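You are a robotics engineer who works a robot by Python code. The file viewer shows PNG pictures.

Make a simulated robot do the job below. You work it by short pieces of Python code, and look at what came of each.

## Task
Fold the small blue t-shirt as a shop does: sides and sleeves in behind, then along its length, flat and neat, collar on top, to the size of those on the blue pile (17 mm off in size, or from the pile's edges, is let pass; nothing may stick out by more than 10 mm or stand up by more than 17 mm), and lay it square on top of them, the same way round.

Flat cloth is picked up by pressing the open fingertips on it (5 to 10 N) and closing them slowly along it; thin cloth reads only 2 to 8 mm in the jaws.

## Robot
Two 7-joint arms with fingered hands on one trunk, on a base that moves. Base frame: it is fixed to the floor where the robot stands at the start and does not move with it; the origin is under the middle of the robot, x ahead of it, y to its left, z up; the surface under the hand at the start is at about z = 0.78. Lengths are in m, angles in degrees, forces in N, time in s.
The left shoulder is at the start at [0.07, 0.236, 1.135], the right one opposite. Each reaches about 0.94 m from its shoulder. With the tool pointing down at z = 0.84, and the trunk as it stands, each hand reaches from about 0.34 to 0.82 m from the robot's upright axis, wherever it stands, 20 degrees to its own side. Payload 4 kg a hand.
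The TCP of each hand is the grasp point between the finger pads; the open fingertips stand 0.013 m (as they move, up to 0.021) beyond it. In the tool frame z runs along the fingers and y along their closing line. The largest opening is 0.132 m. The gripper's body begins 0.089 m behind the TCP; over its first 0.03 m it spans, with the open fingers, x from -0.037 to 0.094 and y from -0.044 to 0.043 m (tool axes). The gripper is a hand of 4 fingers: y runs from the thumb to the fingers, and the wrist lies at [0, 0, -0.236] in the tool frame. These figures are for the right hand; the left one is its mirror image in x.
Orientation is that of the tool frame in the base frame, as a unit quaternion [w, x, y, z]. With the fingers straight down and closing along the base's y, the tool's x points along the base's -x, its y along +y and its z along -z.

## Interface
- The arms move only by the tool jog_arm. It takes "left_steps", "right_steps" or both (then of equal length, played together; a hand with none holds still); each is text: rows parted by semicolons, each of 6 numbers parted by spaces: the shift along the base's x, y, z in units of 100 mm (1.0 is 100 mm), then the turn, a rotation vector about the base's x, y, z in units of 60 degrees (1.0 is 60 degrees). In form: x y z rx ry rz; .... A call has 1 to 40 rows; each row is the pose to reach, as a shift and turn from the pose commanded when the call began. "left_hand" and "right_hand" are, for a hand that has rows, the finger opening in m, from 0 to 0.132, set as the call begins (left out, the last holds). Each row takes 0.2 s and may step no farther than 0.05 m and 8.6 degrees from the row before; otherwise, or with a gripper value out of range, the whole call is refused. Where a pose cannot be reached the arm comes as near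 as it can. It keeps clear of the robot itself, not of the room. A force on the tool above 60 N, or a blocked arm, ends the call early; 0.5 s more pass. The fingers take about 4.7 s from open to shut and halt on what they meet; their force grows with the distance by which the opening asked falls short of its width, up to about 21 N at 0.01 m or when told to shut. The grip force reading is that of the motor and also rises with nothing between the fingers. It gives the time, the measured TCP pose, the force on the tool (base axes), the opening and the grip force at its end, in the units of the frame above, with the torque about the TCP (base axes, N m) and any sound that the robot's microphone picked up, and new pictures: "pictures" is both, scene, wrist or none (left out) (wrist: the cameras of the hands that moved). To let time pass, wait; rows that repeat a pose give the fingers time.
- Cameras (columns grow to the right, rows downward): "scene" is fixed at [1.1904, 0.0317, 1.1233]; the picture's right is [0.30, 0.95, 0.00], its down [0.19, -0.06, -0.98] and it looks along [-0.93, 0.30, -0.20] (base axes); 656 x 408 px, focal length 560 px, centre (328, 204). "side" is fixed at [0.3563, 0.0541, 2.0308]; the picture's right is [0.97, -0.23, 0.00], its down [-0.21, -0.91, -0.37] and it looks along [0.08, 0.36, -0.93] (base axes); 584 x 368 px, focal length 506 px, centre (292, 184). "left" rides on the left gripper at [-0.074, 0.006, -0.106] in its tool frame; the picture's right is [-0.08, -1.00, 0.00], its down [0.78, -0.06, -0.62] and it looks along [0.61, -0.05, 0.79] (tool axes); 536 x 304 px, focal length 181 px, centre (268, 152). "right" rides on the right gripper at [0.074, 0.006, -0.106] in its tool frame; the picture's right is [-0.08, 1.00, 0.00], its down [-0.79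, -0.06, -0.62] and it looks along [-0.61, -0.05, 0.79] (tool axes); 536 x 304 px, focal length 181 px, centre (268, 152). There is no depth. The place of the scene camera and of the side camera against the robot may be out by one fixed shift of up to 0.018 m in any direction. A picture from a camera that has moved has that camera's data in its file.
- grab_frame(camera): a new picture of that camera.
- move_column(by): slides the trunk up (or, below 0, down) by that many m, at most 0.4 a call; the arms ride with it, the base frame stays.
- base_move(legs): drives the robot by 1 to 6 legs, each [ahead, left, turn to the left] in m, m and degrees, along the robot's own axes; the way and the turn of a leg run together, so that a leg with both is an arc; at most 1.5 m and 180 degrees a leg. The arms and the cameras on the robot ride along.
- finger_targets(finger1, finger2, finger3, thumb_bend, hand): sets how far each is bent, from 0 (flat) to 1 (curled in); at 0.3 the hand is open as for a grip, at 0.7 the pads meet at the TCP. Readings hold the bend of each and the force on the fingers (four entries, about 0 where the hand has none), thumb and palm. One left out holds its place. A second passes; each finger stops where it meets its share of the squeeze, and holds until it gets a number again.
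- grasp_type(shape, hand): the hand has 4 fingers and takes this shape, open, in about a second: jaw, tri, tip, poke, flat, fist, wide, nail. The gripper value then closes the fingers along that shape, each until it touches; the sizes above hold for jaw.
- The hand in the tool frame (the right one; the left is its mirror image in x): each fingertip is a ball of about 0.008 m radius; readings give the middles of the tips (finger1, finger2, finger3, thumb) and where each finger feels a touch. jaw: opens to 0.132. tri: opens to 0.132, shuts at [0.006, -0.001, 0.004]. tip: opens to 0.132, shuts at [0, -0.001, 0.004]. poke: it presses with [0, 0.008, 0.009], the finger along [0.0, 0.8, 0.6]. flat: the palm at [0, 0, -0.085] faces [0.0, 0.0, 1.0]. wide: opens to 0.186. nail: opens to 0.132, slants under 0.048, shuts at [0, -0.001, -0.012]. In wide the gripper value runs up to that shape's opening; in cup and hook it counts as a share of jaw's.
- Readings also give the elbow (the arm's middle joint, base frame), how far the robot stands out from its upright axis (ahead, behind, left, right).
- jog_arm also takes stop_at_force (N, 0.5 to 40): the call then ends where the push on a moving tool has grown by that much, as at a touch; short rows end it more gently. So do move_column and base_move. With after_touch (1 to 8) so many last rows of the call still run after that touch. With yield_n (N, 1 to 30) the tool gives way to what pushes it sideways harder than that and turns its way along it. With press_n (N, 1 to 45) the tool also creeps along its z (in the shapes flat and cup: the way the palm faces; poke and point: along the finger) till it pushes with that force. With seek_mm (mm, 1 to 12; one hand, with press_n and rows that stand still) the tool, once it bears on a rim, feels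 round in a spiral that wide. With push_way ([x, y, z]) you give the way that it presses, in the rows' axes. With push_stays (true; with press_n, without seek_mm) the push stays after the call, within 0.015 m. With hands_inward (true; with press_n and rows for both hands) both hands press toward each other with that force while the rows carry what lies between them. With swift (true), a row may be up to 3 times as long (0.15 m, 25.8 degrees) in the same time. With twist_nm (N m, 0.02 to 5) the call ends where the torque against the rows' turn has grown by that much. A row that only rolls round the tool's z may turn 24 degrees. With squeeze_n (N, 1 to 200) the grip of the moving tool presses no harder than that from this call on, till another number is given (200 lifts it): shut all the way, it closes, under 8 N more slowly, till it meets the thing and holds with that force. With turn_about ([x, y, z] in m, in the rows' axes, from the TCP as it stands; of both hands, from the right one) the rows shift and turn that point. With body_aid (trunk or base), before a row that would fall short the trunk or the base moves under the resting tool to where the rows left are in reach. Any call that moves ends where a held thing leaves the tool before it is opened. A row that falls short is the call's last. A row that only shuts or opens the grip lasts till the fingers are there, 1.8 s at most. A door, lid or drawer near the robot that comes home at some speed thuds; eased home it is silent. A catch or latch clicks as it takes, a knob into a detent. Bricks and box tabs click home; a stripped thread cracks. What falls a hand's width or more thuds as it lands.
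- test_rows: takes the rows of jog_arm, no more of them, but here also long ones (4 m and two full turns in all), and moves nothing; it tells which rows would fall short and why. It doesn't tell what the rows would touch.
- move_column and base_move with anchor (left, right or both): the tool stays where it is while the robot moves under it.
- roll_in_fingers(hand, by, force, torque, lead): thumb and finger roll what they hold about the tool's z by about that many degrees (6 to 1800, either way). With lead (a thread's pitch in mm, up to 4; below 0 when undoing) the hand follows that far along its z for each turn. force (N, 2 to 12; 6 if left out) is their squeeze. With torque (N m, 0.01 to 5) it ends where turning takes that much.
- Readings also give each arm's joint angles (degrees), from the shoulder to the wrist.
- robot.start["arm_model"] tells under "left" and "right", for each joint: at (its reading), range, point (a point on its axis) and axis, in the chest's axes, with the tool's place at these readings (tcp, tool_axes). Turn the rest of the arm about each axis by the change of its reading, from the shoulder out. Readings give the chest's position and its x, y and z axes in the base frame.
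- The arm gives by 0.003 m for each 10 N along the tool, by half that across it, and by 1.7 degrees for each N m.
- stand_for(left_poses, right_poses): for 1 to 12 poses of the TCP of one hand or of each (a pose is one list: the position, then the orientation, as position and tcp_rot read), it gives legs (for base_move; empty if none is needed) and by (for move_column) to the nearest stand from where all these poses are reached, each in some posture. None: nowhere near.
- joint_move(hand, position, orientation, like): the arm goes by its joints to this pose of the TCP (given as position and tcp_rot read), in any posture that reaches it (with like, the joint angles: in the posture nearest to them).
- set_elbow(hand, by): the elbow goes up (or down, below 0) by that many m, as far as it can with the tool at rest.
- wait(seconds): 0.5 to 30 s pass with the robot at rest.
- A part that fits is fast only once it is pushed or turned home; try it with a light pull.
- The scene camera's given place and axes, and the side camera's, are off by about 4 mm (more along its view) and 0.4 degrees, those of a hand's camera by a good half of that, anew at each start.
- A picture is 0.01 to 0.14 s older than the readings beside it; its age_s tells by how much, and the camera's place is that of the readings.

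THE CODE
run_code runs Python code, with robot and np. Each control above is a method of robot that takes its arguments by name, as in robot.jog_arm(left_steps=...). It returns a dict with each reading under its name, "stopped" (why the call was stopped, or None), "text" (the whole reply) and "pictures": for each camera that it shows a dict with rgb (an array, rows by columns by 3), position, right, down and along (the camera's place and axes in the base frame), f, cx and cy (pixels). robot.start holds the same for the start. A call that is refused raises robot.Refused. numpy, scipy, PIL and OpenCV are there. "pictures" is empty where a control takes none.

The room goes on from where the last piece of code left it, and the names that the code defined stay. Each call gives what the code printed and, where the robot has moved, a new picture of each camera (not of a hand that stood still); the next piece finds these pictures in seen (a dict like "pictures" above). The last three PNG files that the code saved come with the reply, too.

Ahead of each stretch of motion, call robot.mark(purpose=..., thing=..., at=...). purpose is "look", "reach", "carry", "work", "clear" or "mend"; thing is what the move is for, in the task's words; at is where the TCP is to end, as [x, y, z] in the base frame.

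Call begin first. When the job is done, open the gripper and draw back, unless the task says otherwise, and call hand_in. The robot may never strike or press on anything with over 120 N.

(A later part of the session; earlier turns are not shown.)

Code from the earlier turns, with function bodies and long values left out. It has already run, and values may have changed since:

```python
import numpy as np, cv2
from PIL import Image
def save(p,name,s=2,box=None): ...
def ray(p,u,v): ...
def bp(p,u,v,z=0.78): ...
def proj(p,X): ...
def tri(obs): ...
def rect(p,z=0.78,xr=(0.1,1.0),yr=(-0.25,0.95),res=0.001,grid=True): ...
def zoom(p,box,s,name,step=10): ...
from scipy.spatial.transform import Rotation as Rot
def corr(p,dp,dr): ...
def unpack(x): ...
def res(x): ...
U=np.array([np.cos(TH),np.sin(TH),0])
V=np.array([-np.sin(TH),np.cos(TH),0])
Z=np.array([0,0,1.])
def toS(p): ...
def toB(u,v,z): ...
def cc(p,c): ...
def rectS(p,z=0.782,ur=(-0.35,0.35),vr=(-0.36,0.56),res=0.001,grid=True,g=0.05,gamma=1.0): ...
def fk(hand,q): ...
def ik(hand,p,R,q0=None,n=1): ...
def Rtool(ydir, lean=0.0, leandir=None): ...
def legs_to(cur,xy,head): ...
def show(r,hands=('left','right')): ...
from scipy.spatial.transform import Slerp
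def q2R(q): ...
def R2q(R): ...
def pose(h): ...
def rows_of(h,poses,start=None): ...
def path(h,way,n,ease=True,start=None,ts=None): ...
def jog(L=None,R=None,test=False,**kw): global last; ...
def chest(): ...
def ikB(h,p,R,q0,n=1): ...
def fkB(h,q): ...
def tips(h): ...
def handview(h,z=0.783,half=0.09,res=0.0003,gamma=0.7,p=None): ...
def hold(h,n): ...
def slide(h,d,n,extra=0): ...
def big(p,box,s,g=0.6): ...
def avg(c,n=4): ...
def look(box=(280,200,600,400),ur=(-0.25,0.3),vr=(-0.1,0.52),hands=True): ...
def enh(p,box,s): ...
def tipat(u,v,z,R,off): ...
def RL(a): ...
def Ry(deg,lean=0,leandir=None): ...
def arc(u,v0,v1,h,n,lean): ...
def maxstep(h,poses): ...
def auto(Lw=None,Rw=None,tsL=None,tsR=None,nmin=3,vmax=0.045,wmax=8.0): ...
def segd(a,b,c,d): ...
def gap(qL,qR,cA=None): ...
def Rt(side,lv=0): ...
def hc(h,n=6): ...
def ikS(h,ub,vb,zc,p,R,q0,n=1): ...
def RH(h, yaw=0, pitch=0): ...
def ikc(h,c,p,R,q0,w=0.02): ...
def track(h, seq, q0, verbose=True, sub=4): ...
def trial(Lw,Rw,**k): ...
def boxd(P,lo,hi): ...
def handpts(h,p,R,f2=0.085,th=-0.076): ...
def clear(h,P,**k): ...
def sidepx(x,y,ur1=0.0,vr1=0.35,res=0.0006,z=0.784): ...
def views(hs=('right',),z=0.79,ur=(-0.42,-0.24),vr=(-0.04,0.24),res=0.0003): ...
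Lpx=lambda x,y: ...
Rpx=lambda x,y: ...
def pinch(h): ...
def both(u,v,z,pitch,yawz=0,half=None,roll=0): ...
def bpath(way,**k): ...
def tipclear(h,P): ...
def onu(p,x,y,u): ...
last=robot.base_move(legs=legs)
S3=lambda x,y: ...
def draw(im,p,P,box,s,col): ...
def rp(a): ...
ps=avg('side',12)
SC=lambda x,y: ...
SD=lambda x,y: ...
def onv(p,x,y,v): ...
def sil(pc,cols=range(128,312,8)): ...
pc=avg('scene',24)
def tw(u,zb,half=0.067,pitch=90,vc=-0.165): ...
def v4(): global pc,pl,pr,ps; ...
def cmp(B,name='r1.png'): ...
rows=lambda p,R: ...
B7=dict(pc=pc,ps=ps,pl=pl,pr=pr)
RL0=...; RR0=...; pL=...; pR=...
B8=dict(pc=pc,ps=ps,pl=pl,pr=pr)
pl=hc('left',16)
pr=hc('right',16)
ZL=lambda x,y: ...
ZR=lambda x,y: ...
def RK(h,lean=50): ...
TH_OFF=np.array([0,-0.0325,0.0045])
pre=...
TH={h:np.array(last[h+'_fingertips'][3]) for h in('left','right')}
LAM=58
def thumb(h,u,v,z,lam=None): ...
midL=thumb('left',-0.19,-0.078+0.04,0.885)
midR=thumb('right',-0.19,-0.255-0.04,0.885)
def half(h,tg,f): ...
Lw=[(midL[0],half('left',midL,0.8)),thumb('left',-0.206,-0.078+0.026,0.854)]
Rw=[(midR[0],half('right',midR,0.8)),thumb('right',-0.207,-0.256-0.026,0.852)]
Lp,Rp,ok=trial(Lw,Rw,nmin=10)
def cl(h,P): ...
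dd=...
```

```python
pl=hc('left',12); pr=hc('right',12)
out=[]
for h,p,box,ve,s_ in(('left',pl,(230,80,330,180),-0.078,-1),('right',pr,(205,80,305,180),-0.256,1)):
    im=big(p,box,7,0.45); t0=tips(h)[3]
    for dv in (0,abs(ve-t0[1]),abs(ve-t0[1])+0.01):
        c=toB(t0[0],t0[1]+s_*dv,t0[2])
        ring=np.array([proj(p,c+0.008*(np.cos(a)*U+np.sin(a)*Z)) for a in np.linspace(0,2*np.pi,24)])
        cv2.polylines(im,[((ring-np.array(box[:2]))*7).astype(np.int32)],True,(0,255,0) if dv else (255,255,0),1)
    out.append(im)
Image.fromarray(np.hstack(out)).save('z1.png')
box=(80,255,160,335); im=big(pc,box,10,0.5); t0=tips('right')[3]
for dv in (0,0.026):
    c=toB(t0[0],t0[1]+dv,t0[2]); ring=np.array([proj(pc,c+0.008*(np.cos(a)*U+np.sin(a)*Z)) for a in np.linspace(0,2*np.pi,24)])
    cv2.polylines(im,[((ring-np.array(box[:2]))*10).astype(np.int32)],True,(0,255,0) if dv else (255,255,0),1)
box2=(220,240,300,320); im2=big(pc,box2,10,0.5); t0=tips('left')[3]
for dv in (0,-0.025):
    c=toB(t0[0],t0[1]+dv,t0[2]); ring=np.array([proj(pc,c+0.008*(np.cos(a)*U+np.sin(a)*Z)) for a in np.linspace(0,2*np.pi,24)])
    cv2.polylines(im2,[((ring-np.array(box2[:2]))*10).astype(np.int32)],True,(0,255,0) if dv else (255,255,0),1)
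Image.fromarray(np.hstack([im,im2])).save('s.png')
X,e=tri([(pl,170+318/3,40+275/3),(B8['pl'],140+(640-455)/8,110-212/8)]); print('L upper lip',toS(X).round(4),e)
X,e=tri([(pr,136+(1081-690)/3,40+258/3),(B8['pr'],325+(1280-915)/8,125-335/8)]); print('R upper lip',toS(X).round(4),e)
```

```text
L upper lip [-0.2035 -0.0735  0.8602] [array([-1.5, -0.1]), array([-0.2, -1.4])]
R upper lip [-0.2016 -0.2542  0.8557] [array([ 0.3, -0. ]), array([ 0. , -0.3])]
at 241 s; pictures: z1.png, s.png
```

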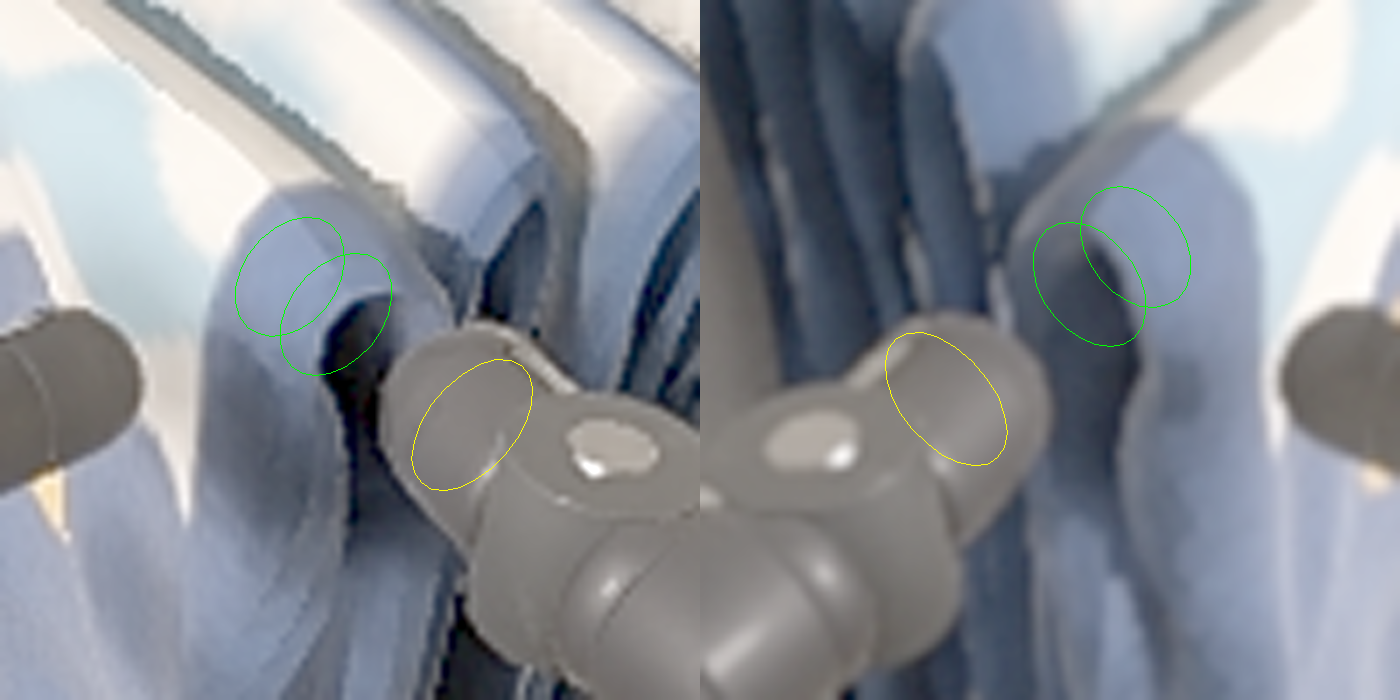

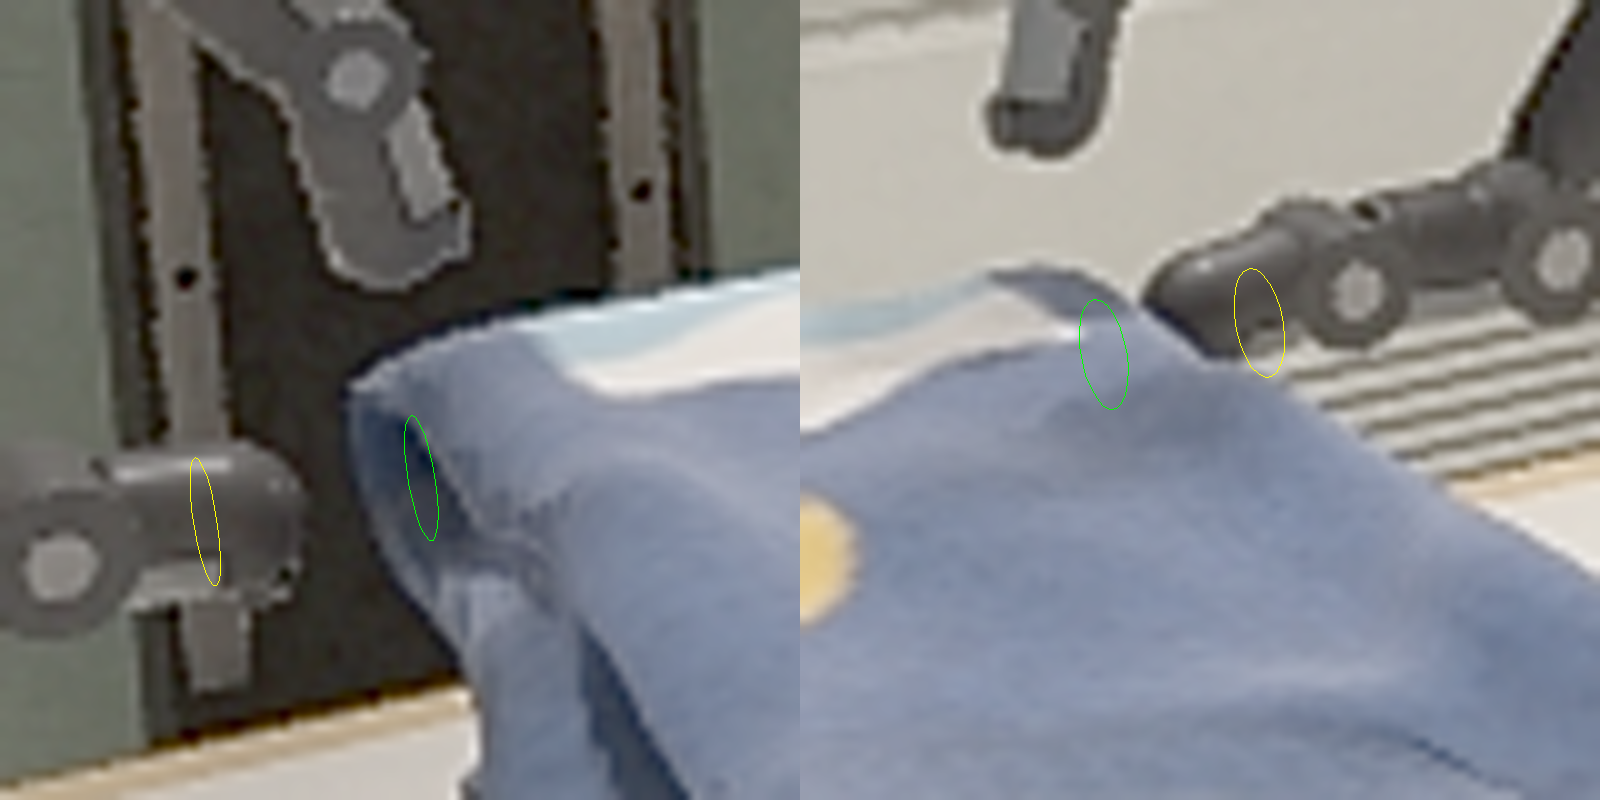

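```python
B9=dict(pc=pc,ps=ps,pl=pl,pr=pr)
pL,RL0=pose('left'); pR,RR0=pose('right')
Lp=path('left',[(pL-Z*0.0023-V*0.006,RL0),(pL-Z*0.0023-V*0.020,RL0)],6)
Rp=path('right',[(pR-Z*0.0024+V*0.008-U*0.0007,RR0),(pR-Z*0.0024+V*0.026-U*0.0007,RR0)],6)
jog(Lp,Rp)
def v5(B=None):
    v4(); Image.fromarray(np.hstack([big(pl,(190,40,370,220),4,0.45),big(pr,(166,40,346,220),4,0.45)])).save('z1.png')
    if B: cmp(B)
    print(tips('left')[3].round(4),tips('right')[3].round(4))
v5(B9)
```

```text
t 242.3 stopped None base [0.0707, -0.0148, 16.1] chest [0.0695, -0.0143, 1.2177]
left S [-0.2063 -0.0808  0.8715] F [-1.3, 0.7, 3.0] w 0.0238 gf 0.0 ff [0.0, 0.1, 0.0, 0.1, 0.1, 0.0] q [69.9, 66.5, -101.0, 123.0, -24.3, 16.2, 49.6]
right S [-0.2073 -0.2478  0.8704] F [0.2, -1.0, 1.3] w 0.0232 gf 0.0 ff [0.0, 0.0, 0.0, 0.1, 0.8, 0.0] q [64.3, 70.9, -94.4, 123.5, -27.6, 17.7, 47.5]
[-0.2062 -0.0725  0.8514] [-0.2077 -0.256   0.8506]
at 242 s; pictures: scene, right, left, side, s.png, z1.png, r1.png
```

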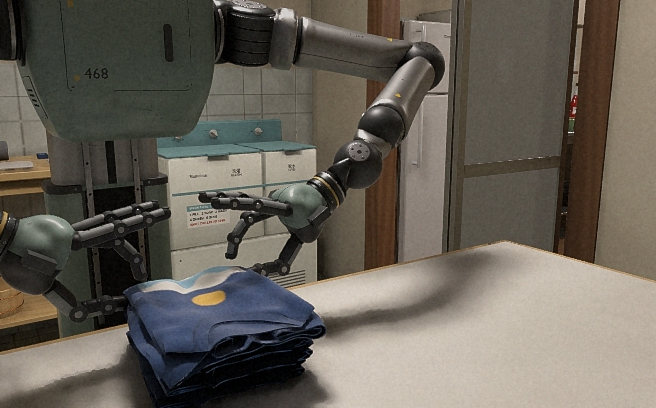

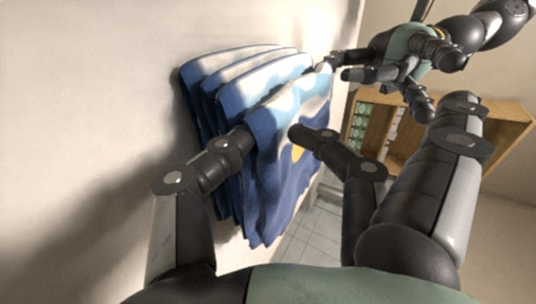

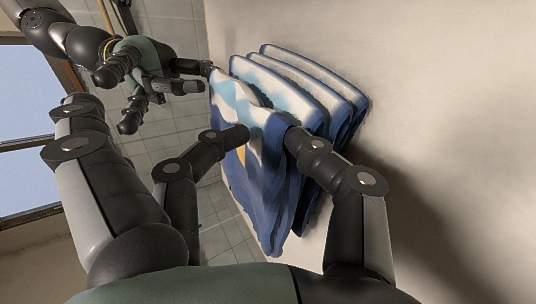

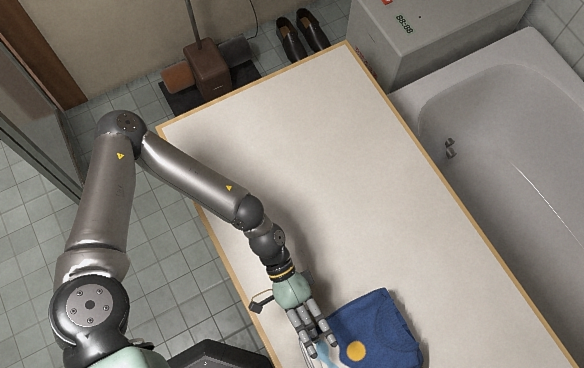

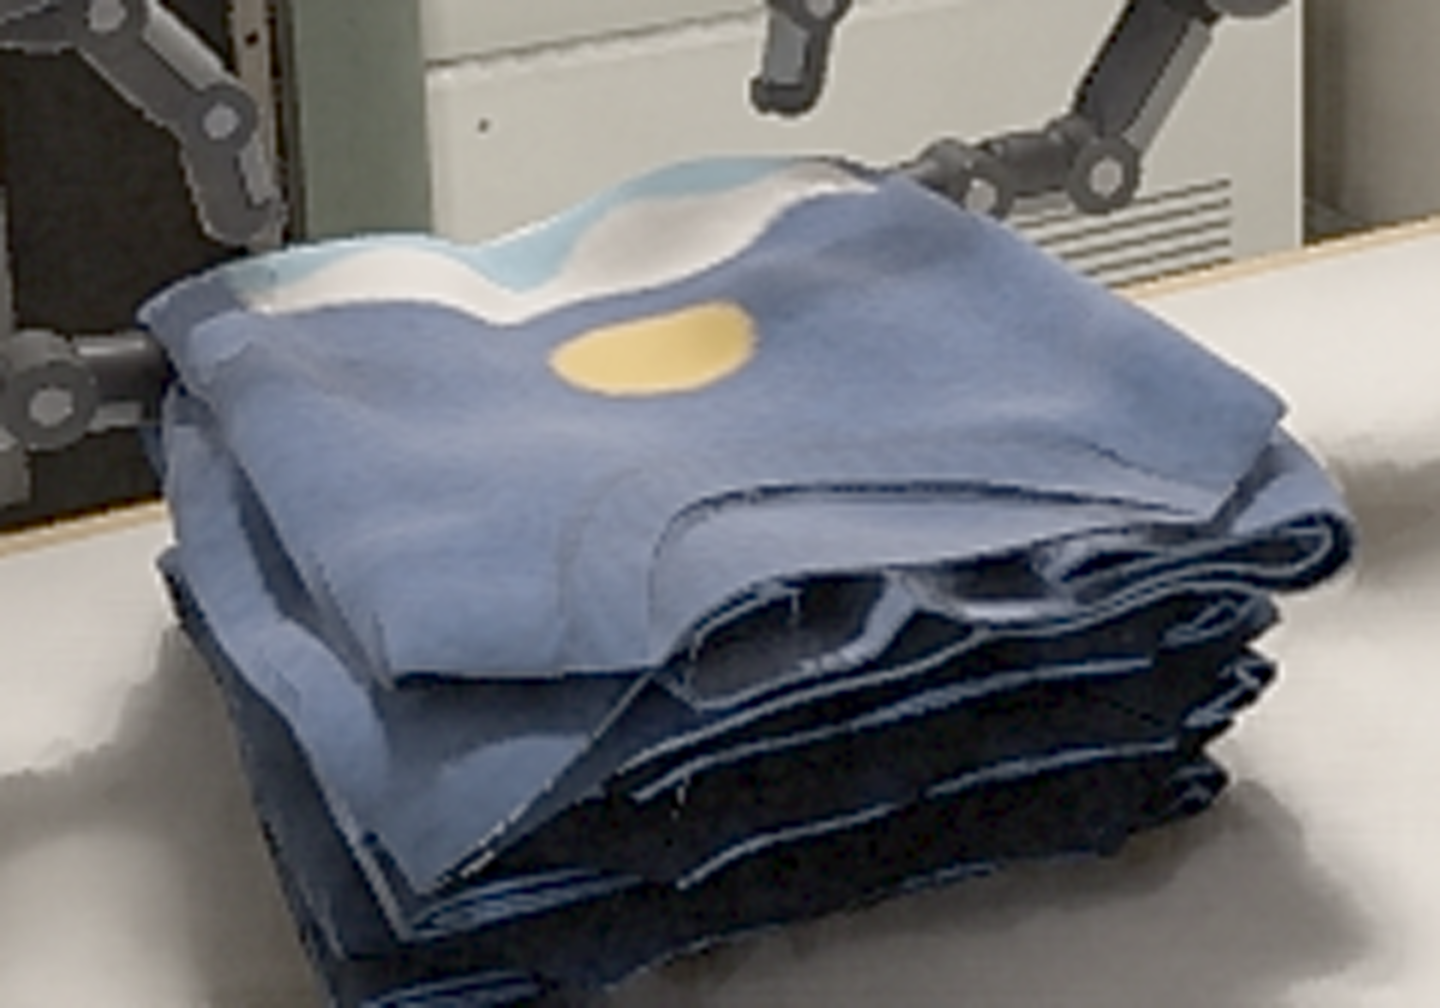

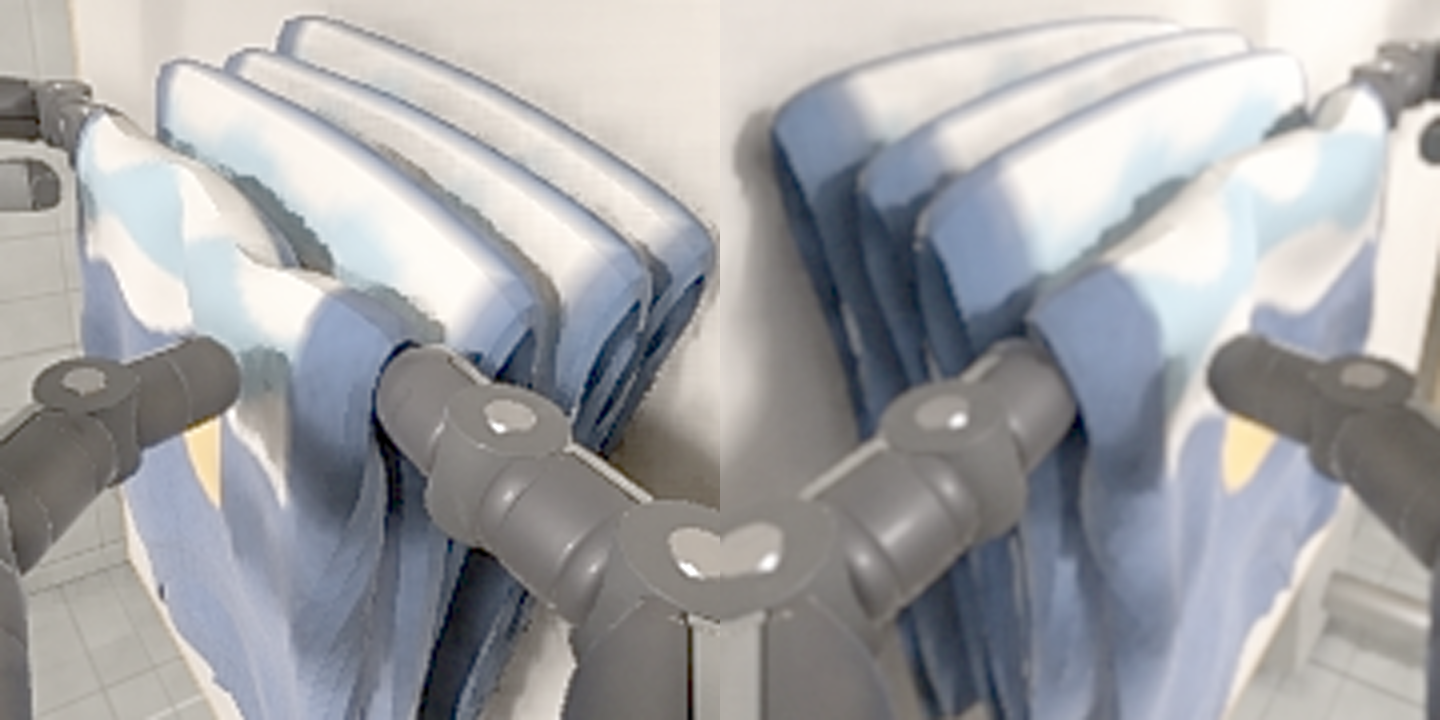

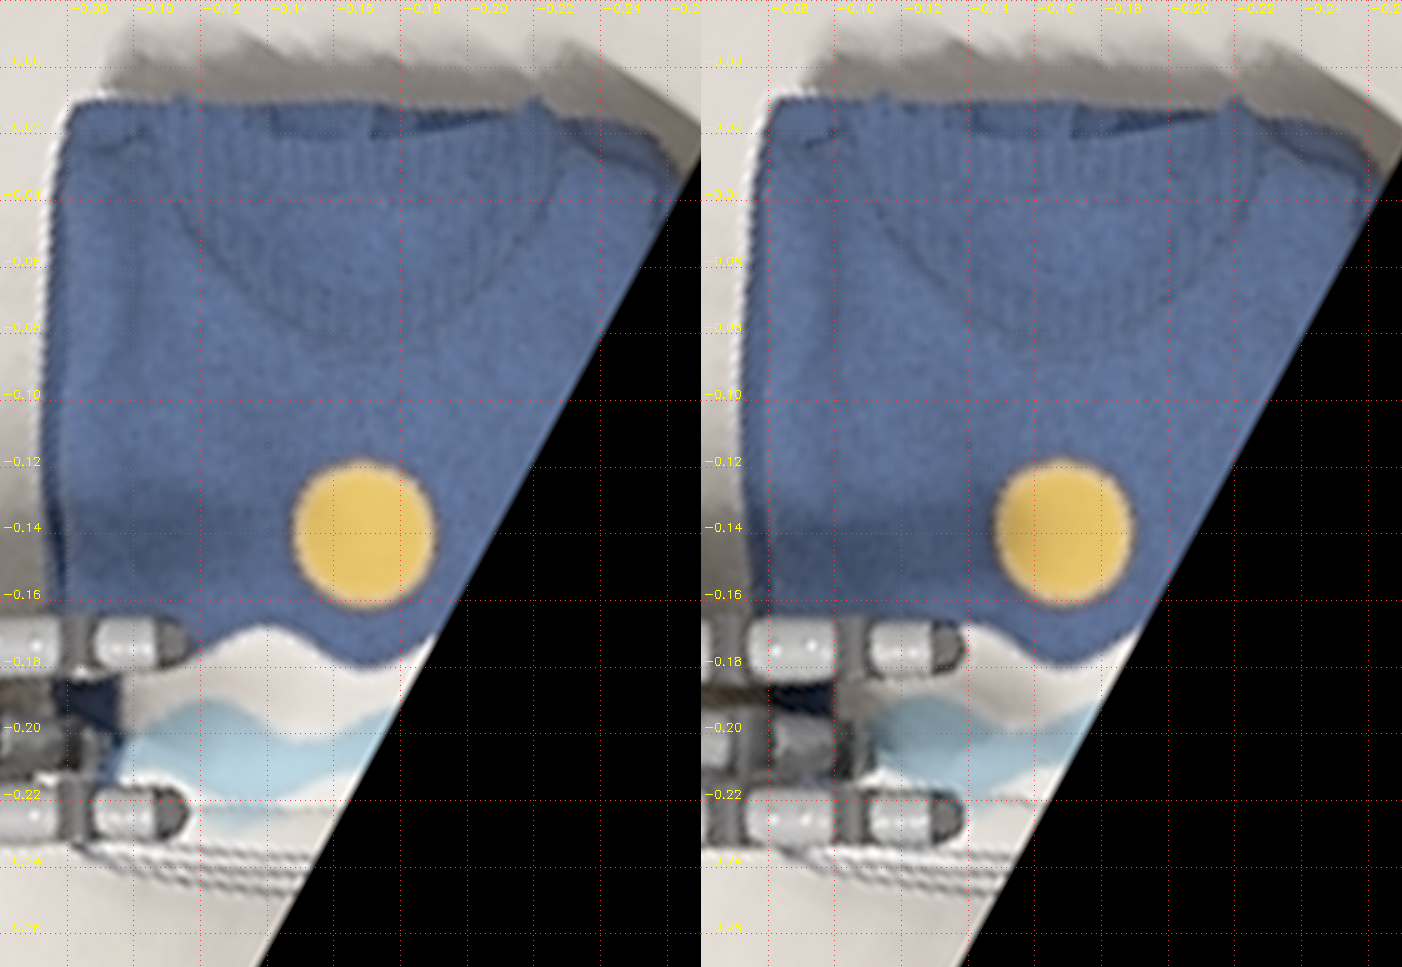

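```python
B10=dict(pc=pc,ps=ps,pl=pl,pr=pr)
pL,RL0=pose('left'); pR,RR0=pose('right')
def RG(h,pitch=132): return RH(h,32,pitch)
THO=np.array([0,-0.036,0.0045])   # thumb ball at an opening of 0.053
def th2(h,u,v,z,pitch=132): return tipat(u,v,z,RG(h,pitch),THO)
endL=th2('left',0.022,-0.092,0.826); endR=th2('right',0.022,-0.245,0.820)
Lw=[(pL+V*0.022+Z*0.001,RL0),(toB(-0.15,-0.025,0.905),half('left',endL,0.35)),(toB(-0.03,-0.045,0.90),half('left',endL,0.8)),(toB(0.003,-0.08,0.872),half('left',endL,0.97)),endL]
Rw=[(pR-V*0.026+Z*0.002,RR0),(toB(-0.15,-0.31,0.905),half('right',endR,0.35)),(toB(-0.03,-0.29,0.90),half('right',endR,0.8)),(toB(0.003,-0.257,0.870),half('right',endR,0.97)),endR]
print(toS(endL[0]),toS(endR[0]))
ts=[0,0.15,0.4,0.7,0.87,1]
Lp,Rp,ok=trial(Lw,Rw,tsL=ts,tsR=ts,nmin=20)
for h,P in(('left',Lp),('right',Rp)):
    d=[]
    for i,(p,R) in enumerate(P):
        X=handpts(h,p,R,f2=0.034 if i>6 else 0.02,th=-0.036 if i>6 else -0.022)
        d.append(boxd(X,np.array([-0.225,-0.268,0.78]),np.array([-0.005,-0.072,0.862])).min()-0.0095)
    print(h,np.round(d,3))
```

```text
[-0.00219967 -0.08961536  0.8529247 ] [-0.00219967 -0.24738464  0.8469247 ]
20 ['every row is in reach']
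left [-0.007 -0.002  0.004  0.011  0.019  0.029  0.039  0.05   0.049  0.045  0.038  0.031  0.023  0.014  0.016  0.022  0.016  0.01   0.005  0.001]
right [-0.01  -0.01  -0.003  0.004  0.011  0.019  0.03   0.043  0.047  0.045  0.039  0.029  0.019  0.008  0.013  0.021  0.013  0.006  0.    -0.005]
at 242 s; pictures: scene, side
```

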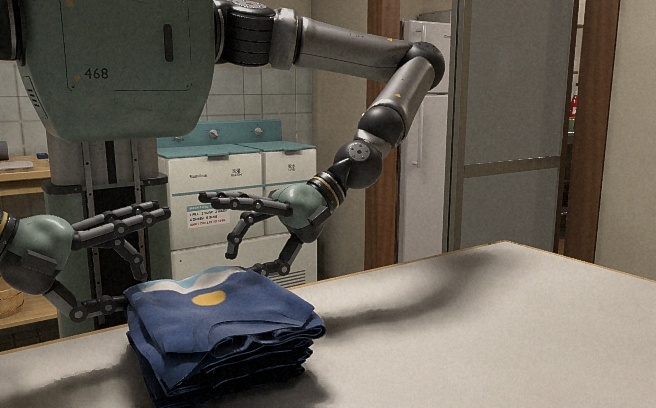

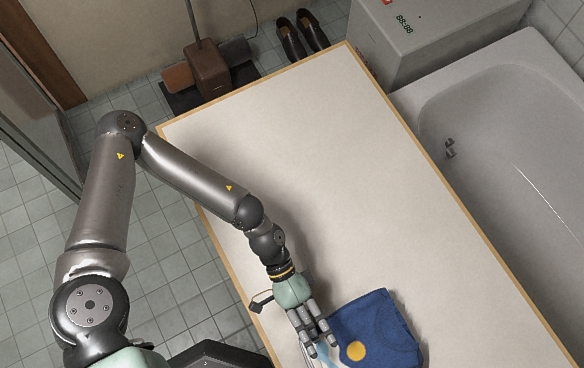

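```python
robot.mark(purpose='mend',thing='small blue t-shirt',at=list(toB(-0.03,-0.228,0.85)))
jog(path('left',[(pL+V*0.024+Z*0.003,RL0)],4),path('right',[(pR-V*0.028+Z*0.004,RR0)],4))
THO=np.array([0,-0.0425,0.0045])
endL=th2('left',0.022,-0.092,0.826,135); endR=th2('right',0.022,-0.245,0.820,135)
Lw=[(toB(-0.15,-0.025,0.912),half('left',endL,0.35)),(toB(-0.03,-0.045,0.905),half('left',endL,0.8)),(toB(0.0,-0.08,0.878),half('left',endL,0.97)),endL]
Rw=[(toB(-0.15,-0.31,0.912),half('right',endR,0.35)),(toB(-0.03,-0.29,0.905),half('right',endR,0.8)),(toB(0.0,-0.257,0.876),half('right',endR,0.97)),endR]
ts=[0,0.3,0.65,0.85,1]
Lp,Rp,ok=trial(Lw,Rw,tsL=ts,tsR=ts,nmin=17)
dm=1
for h,P in(('left',Lp),('right',Rp)):
    d=[]
    for i,(p,R) in enumerate(P):
        f=min(1,(i+1)/7); X=handpts(h,p,R,f2=0.02+0.021*f,th=-0.022-0.021*f)
        d.append(boxd(X,np.array([-0.225,-0.268,0.78]),np.array([-0.005,-0.072,0.862])).min()-0.0095)
    print(h,np.round(d,3)); dm=min(dm,min(d))
if ok and dm>0.002 and not last['stopped']:
    jog(Lp,Rp,left_hand=0.066,right_hand=0.066)
    print(tips('left').round(4),tips('right').round(4))
    v5(B9)
```

```text
t 243.5 stopped None base [0.0707, -0.0148, 16.1] chest [0.0694, -0.0143, 1.2176]
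left S [-0.206  -0.0564  0.8744] F [-1.2, 0.3, 3.1] w 0.0238 gf 0.2 ff [0.0, 0.1, 0.1, 0.1, 0.0, 0.0] q [70.3, 69.9, -100.7, 122.5, -25.7, 19.6, 47.9]
right S [-0.2073 -0.2759  0.8742] F [0.3, -0.1, 0.7] w 0.024 gf 0.0 ff [0.1, 0.0, 0.1, 0.0, 0.1, 0.1] q [64.6, 74.6, -93.8, 122.8, -29.0, 21.8, 45.6]
17 ['every row is in reach']
left [0.021 0.029 0.037 0.045 0.051 0.052 0.049 0.043 0.035 0.026 0.018 0.016 0.022 0.022 0.021 0.018 0.013]
right [0.013 0.021 0.029 0.037 0.044 0.048 0.049 0.044 0.035 0.023 0.012 0.012 0.02  0.023 0.019 0.013 0.007]
t 248.2 stopped None base [0.0707, -0.0147, 16.1] chest [0.0713, -0.014, 1.217]
left S [-0.0057 -0.0894  0.8591] F [-1.6, 1.1, 2.5] w 0.0648 gf 0.0 ff [0.1, 0.0, 0.1, 0.0, 0.1, 0.1] q [84.8, 1.9, -145.0, 28.0, -21.8, 96.9, -1.8]
right S [-0.0059 -0.2469  0.8528] F [0.5, -0.3, 0.2] w 0.0656 gf 0.0 ff [0.1, 0.1, 0.0, 0.0, 0.0, 0.1] q [85.5, 5.3, -146.6, 30.2, -24.5, 97.0, -6.6]
[[-0.0792 -0.0633  0.9298]
 [-0.0375 -0.0916  0.8853]
 [-0.0625 -0.1025  0.9477]
 [ 0.022  -0.0916  0.8272]] [[-0.0792 -0.2736  0.9248]
 [-0.0374 -0.2444  0.8793]
 [-0.0627 -0.2342  0.9414]
 [ 0.0214 -0.2438  0.8209]]
[ 0.022  -0.0916  0.8272] [ 0.0214 -0.2438  0.8209]
at 248 s; pictures: scene, right, left, side, s.png, z1.png, r1.png
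```

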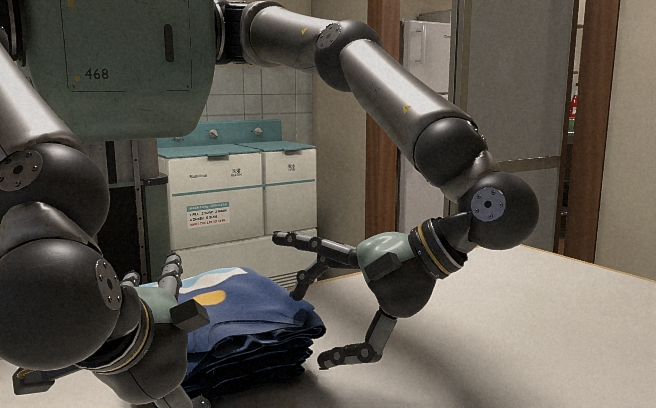

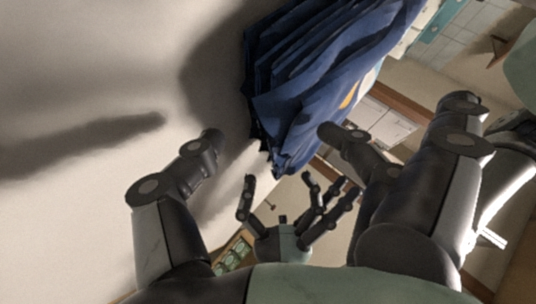

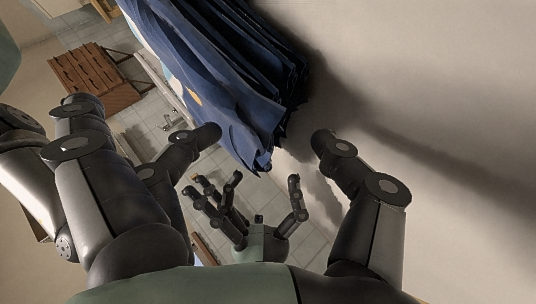

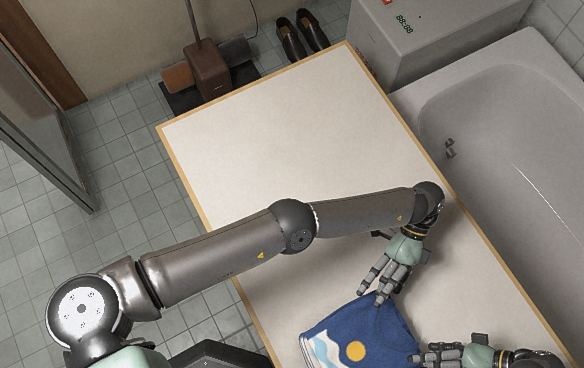

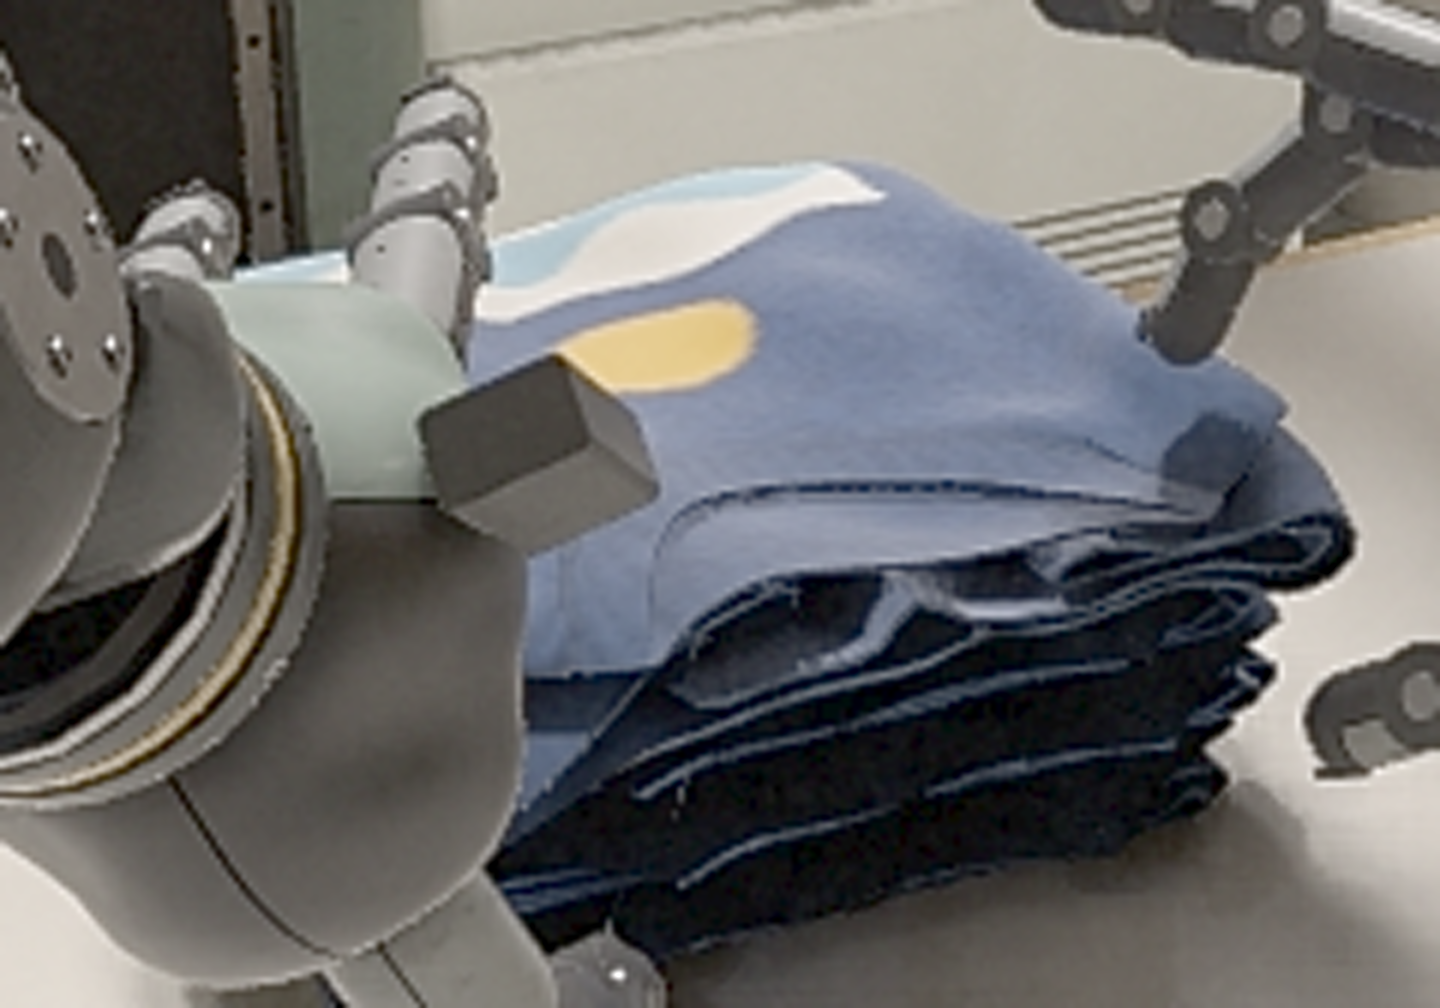

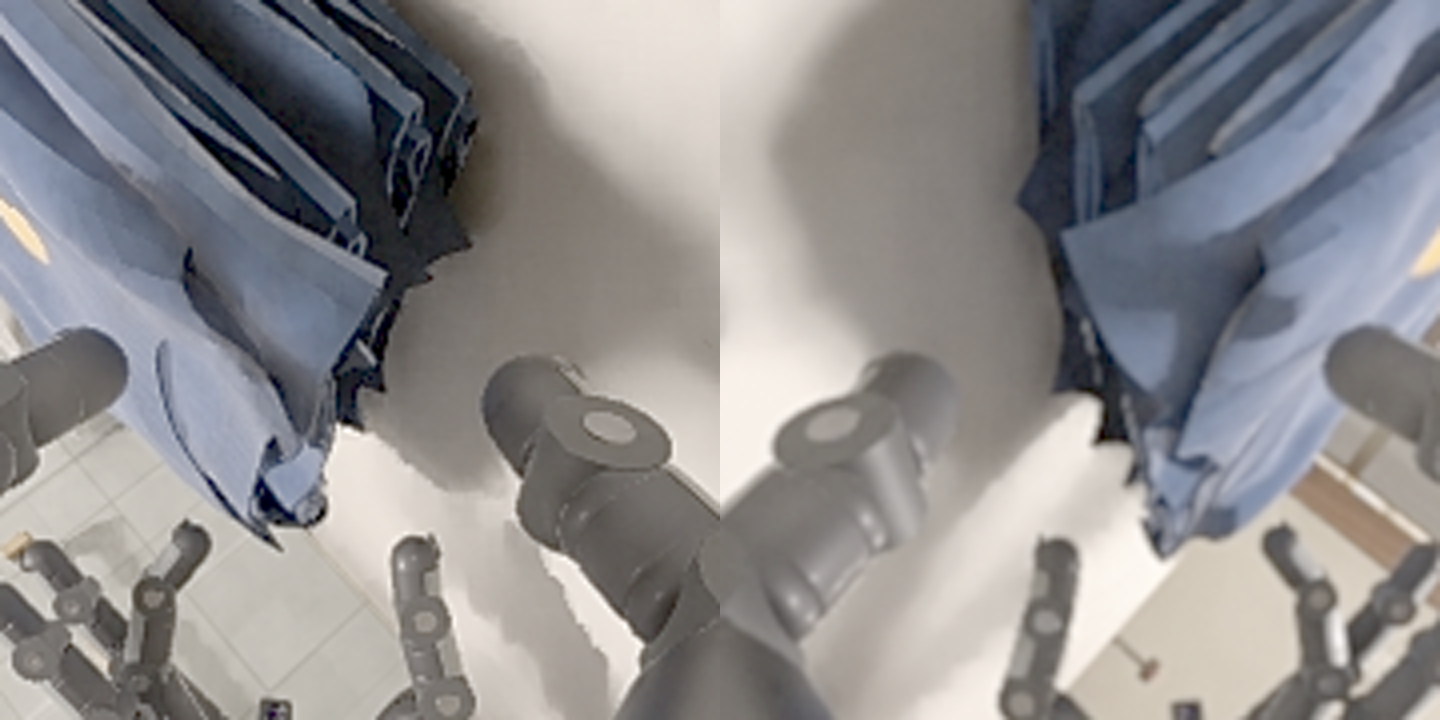

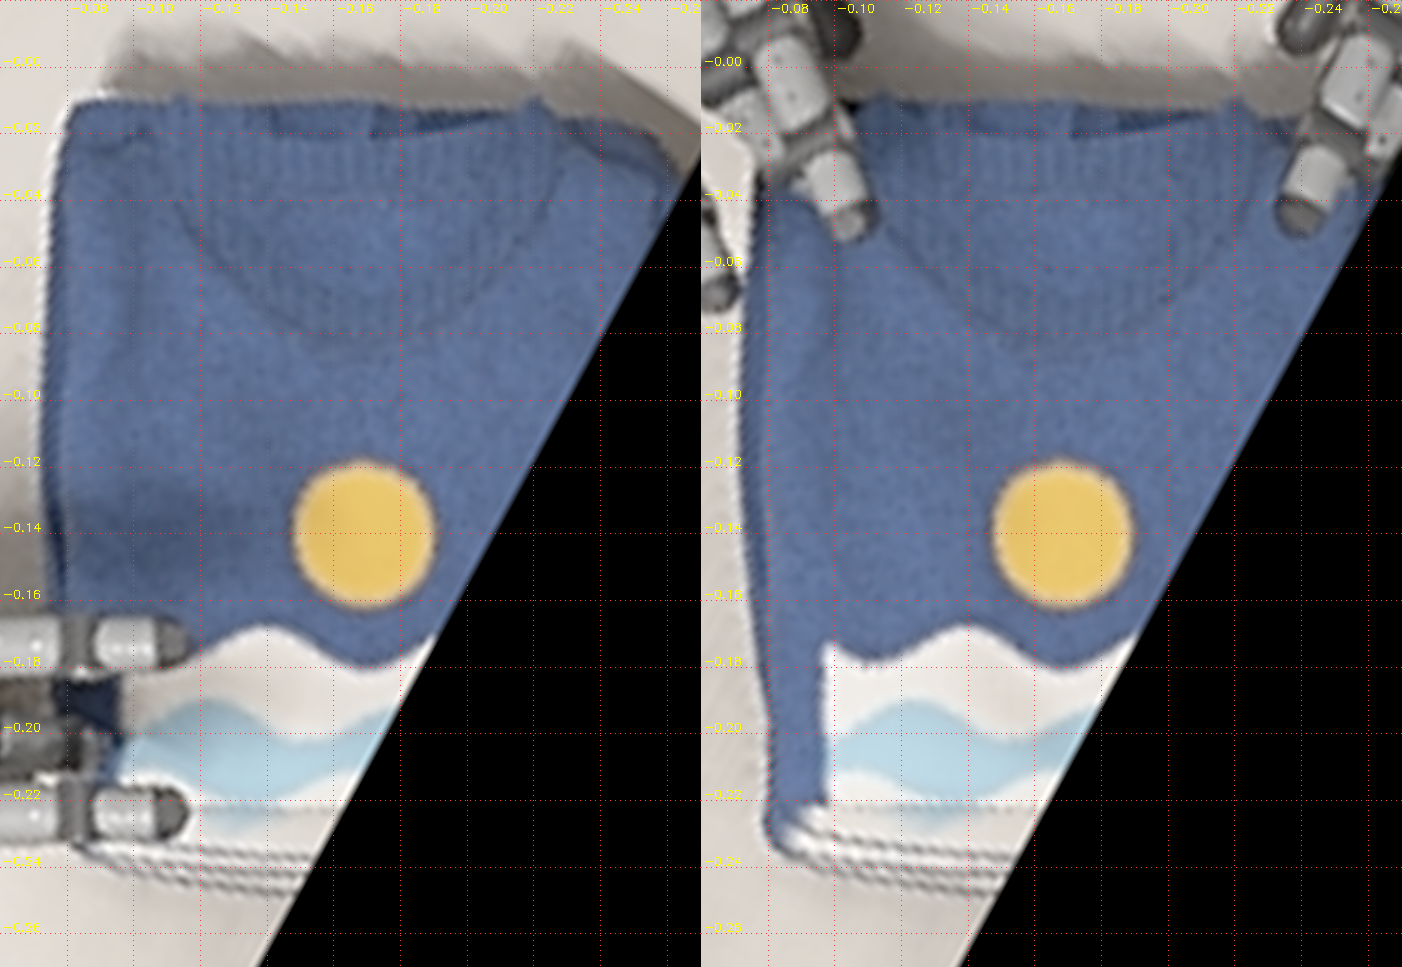

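```python
B11=dict(pc=pc,ps=ps,pl=pl,pr=pr)
for x,y in [(480,865),(560,800),(640,755),(1100,603),(1150,583),(1200,572),(1290,588)]:
    print(onu(B9['pc'],100+x/6,240+y/6,-0.011).round(4))
tl=tips('left')[3]; tr=tips('right')[3]
pL,RL0=pose('left'); pR,RR0=pose('right')
dL1=toB(0.0,-0.101,0.829)-toB(*tl); dR1=toB(0.0,-0.229,0.8195)-toB(*tr)
jog(path('left',[(pL+dL1,RL0)],4),path('right',[(pR+dR1,RR0)],4))
jog(slide('left',-U*0.028,7),slide('right',-U*0.028,7),stop_at_force=1.5)
v5(B11); print(tips('left')[1].round(4),tips('right')[1].round(4))
```

```text
[-0.011  -0.2499  0.8287]
[-0.011  -0.2357  0.8362]
[-0.011  -0.2214  0.8402]
[-0.011  -0.1321  0.8444]
[-0.011  -0.1215  0.8456]
[-0.011  -0.1107  0.845 ]
[-0.011  -0.0908  0.8366]
t 250.0 stopped None base [0.0707, -0.0148, 16.1] chest [0.0713, -0.0139, 1.217]
left S [-0.0274 -0.099   0.8603] F [-1.8, 1.0, 2.4] w 0.0648 gf 0.1 ff [0.0, 0.0, 0.0, 0.0, 0.1, 0.0] q [89.6, 5.6, -141.4, 41.6, -26.8, 88.7, -4.7]
right S [-0.0272 -0.2322  0.8515] F [0.2, 0.1, 0.4] w 0.0656 gf 0.0 ff [0.0, 0.0, 0.0, 0.0, 0.0, 0.1] q [89.5, 8.1, -142.8, 42.2, -29.5, 89.0, -9.1]
t 251.7 stopped stopped in row 6 (left hand): the force on the tool changed by as much as was asked; the commanded pose now lies on the row's line, as far along as the tool got base [0.0707, -0.0148, 16.1] chest [0.0712, -0.0139, 1.2171]
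left S [-0.0443 -0.099   0.8603] F [0.5, 0.5, 0.5] w 0.0659 gf 0.1 ff [0.0, 0.0, 0.0, 0.1, 0.9, 0.0] q [91.9, 8.7, -139.3, 49.7, -28.9, 83.7, -5.7]
right S [-0.0441 -0.2316  0.8509] F [0.1, -0.4, 0.2] w 0.0656 gf 0.1 ff [0.1, 0.0, 0.0, 0.0, 0.0, 0.1] q [91.5, 11.0, -140.6, 49.8, -31.7, 84.2, -10.2]
[-0.0168 -0.1008  0.8279] [-0.0167 -0.2286  0.8174]
[-0.076  -0.1012  0.8865] [-0.0755 -0.2291  0.8775]
at 252 s; pictures: scene, right, left, side, s.png, z1.png, r1.png
```

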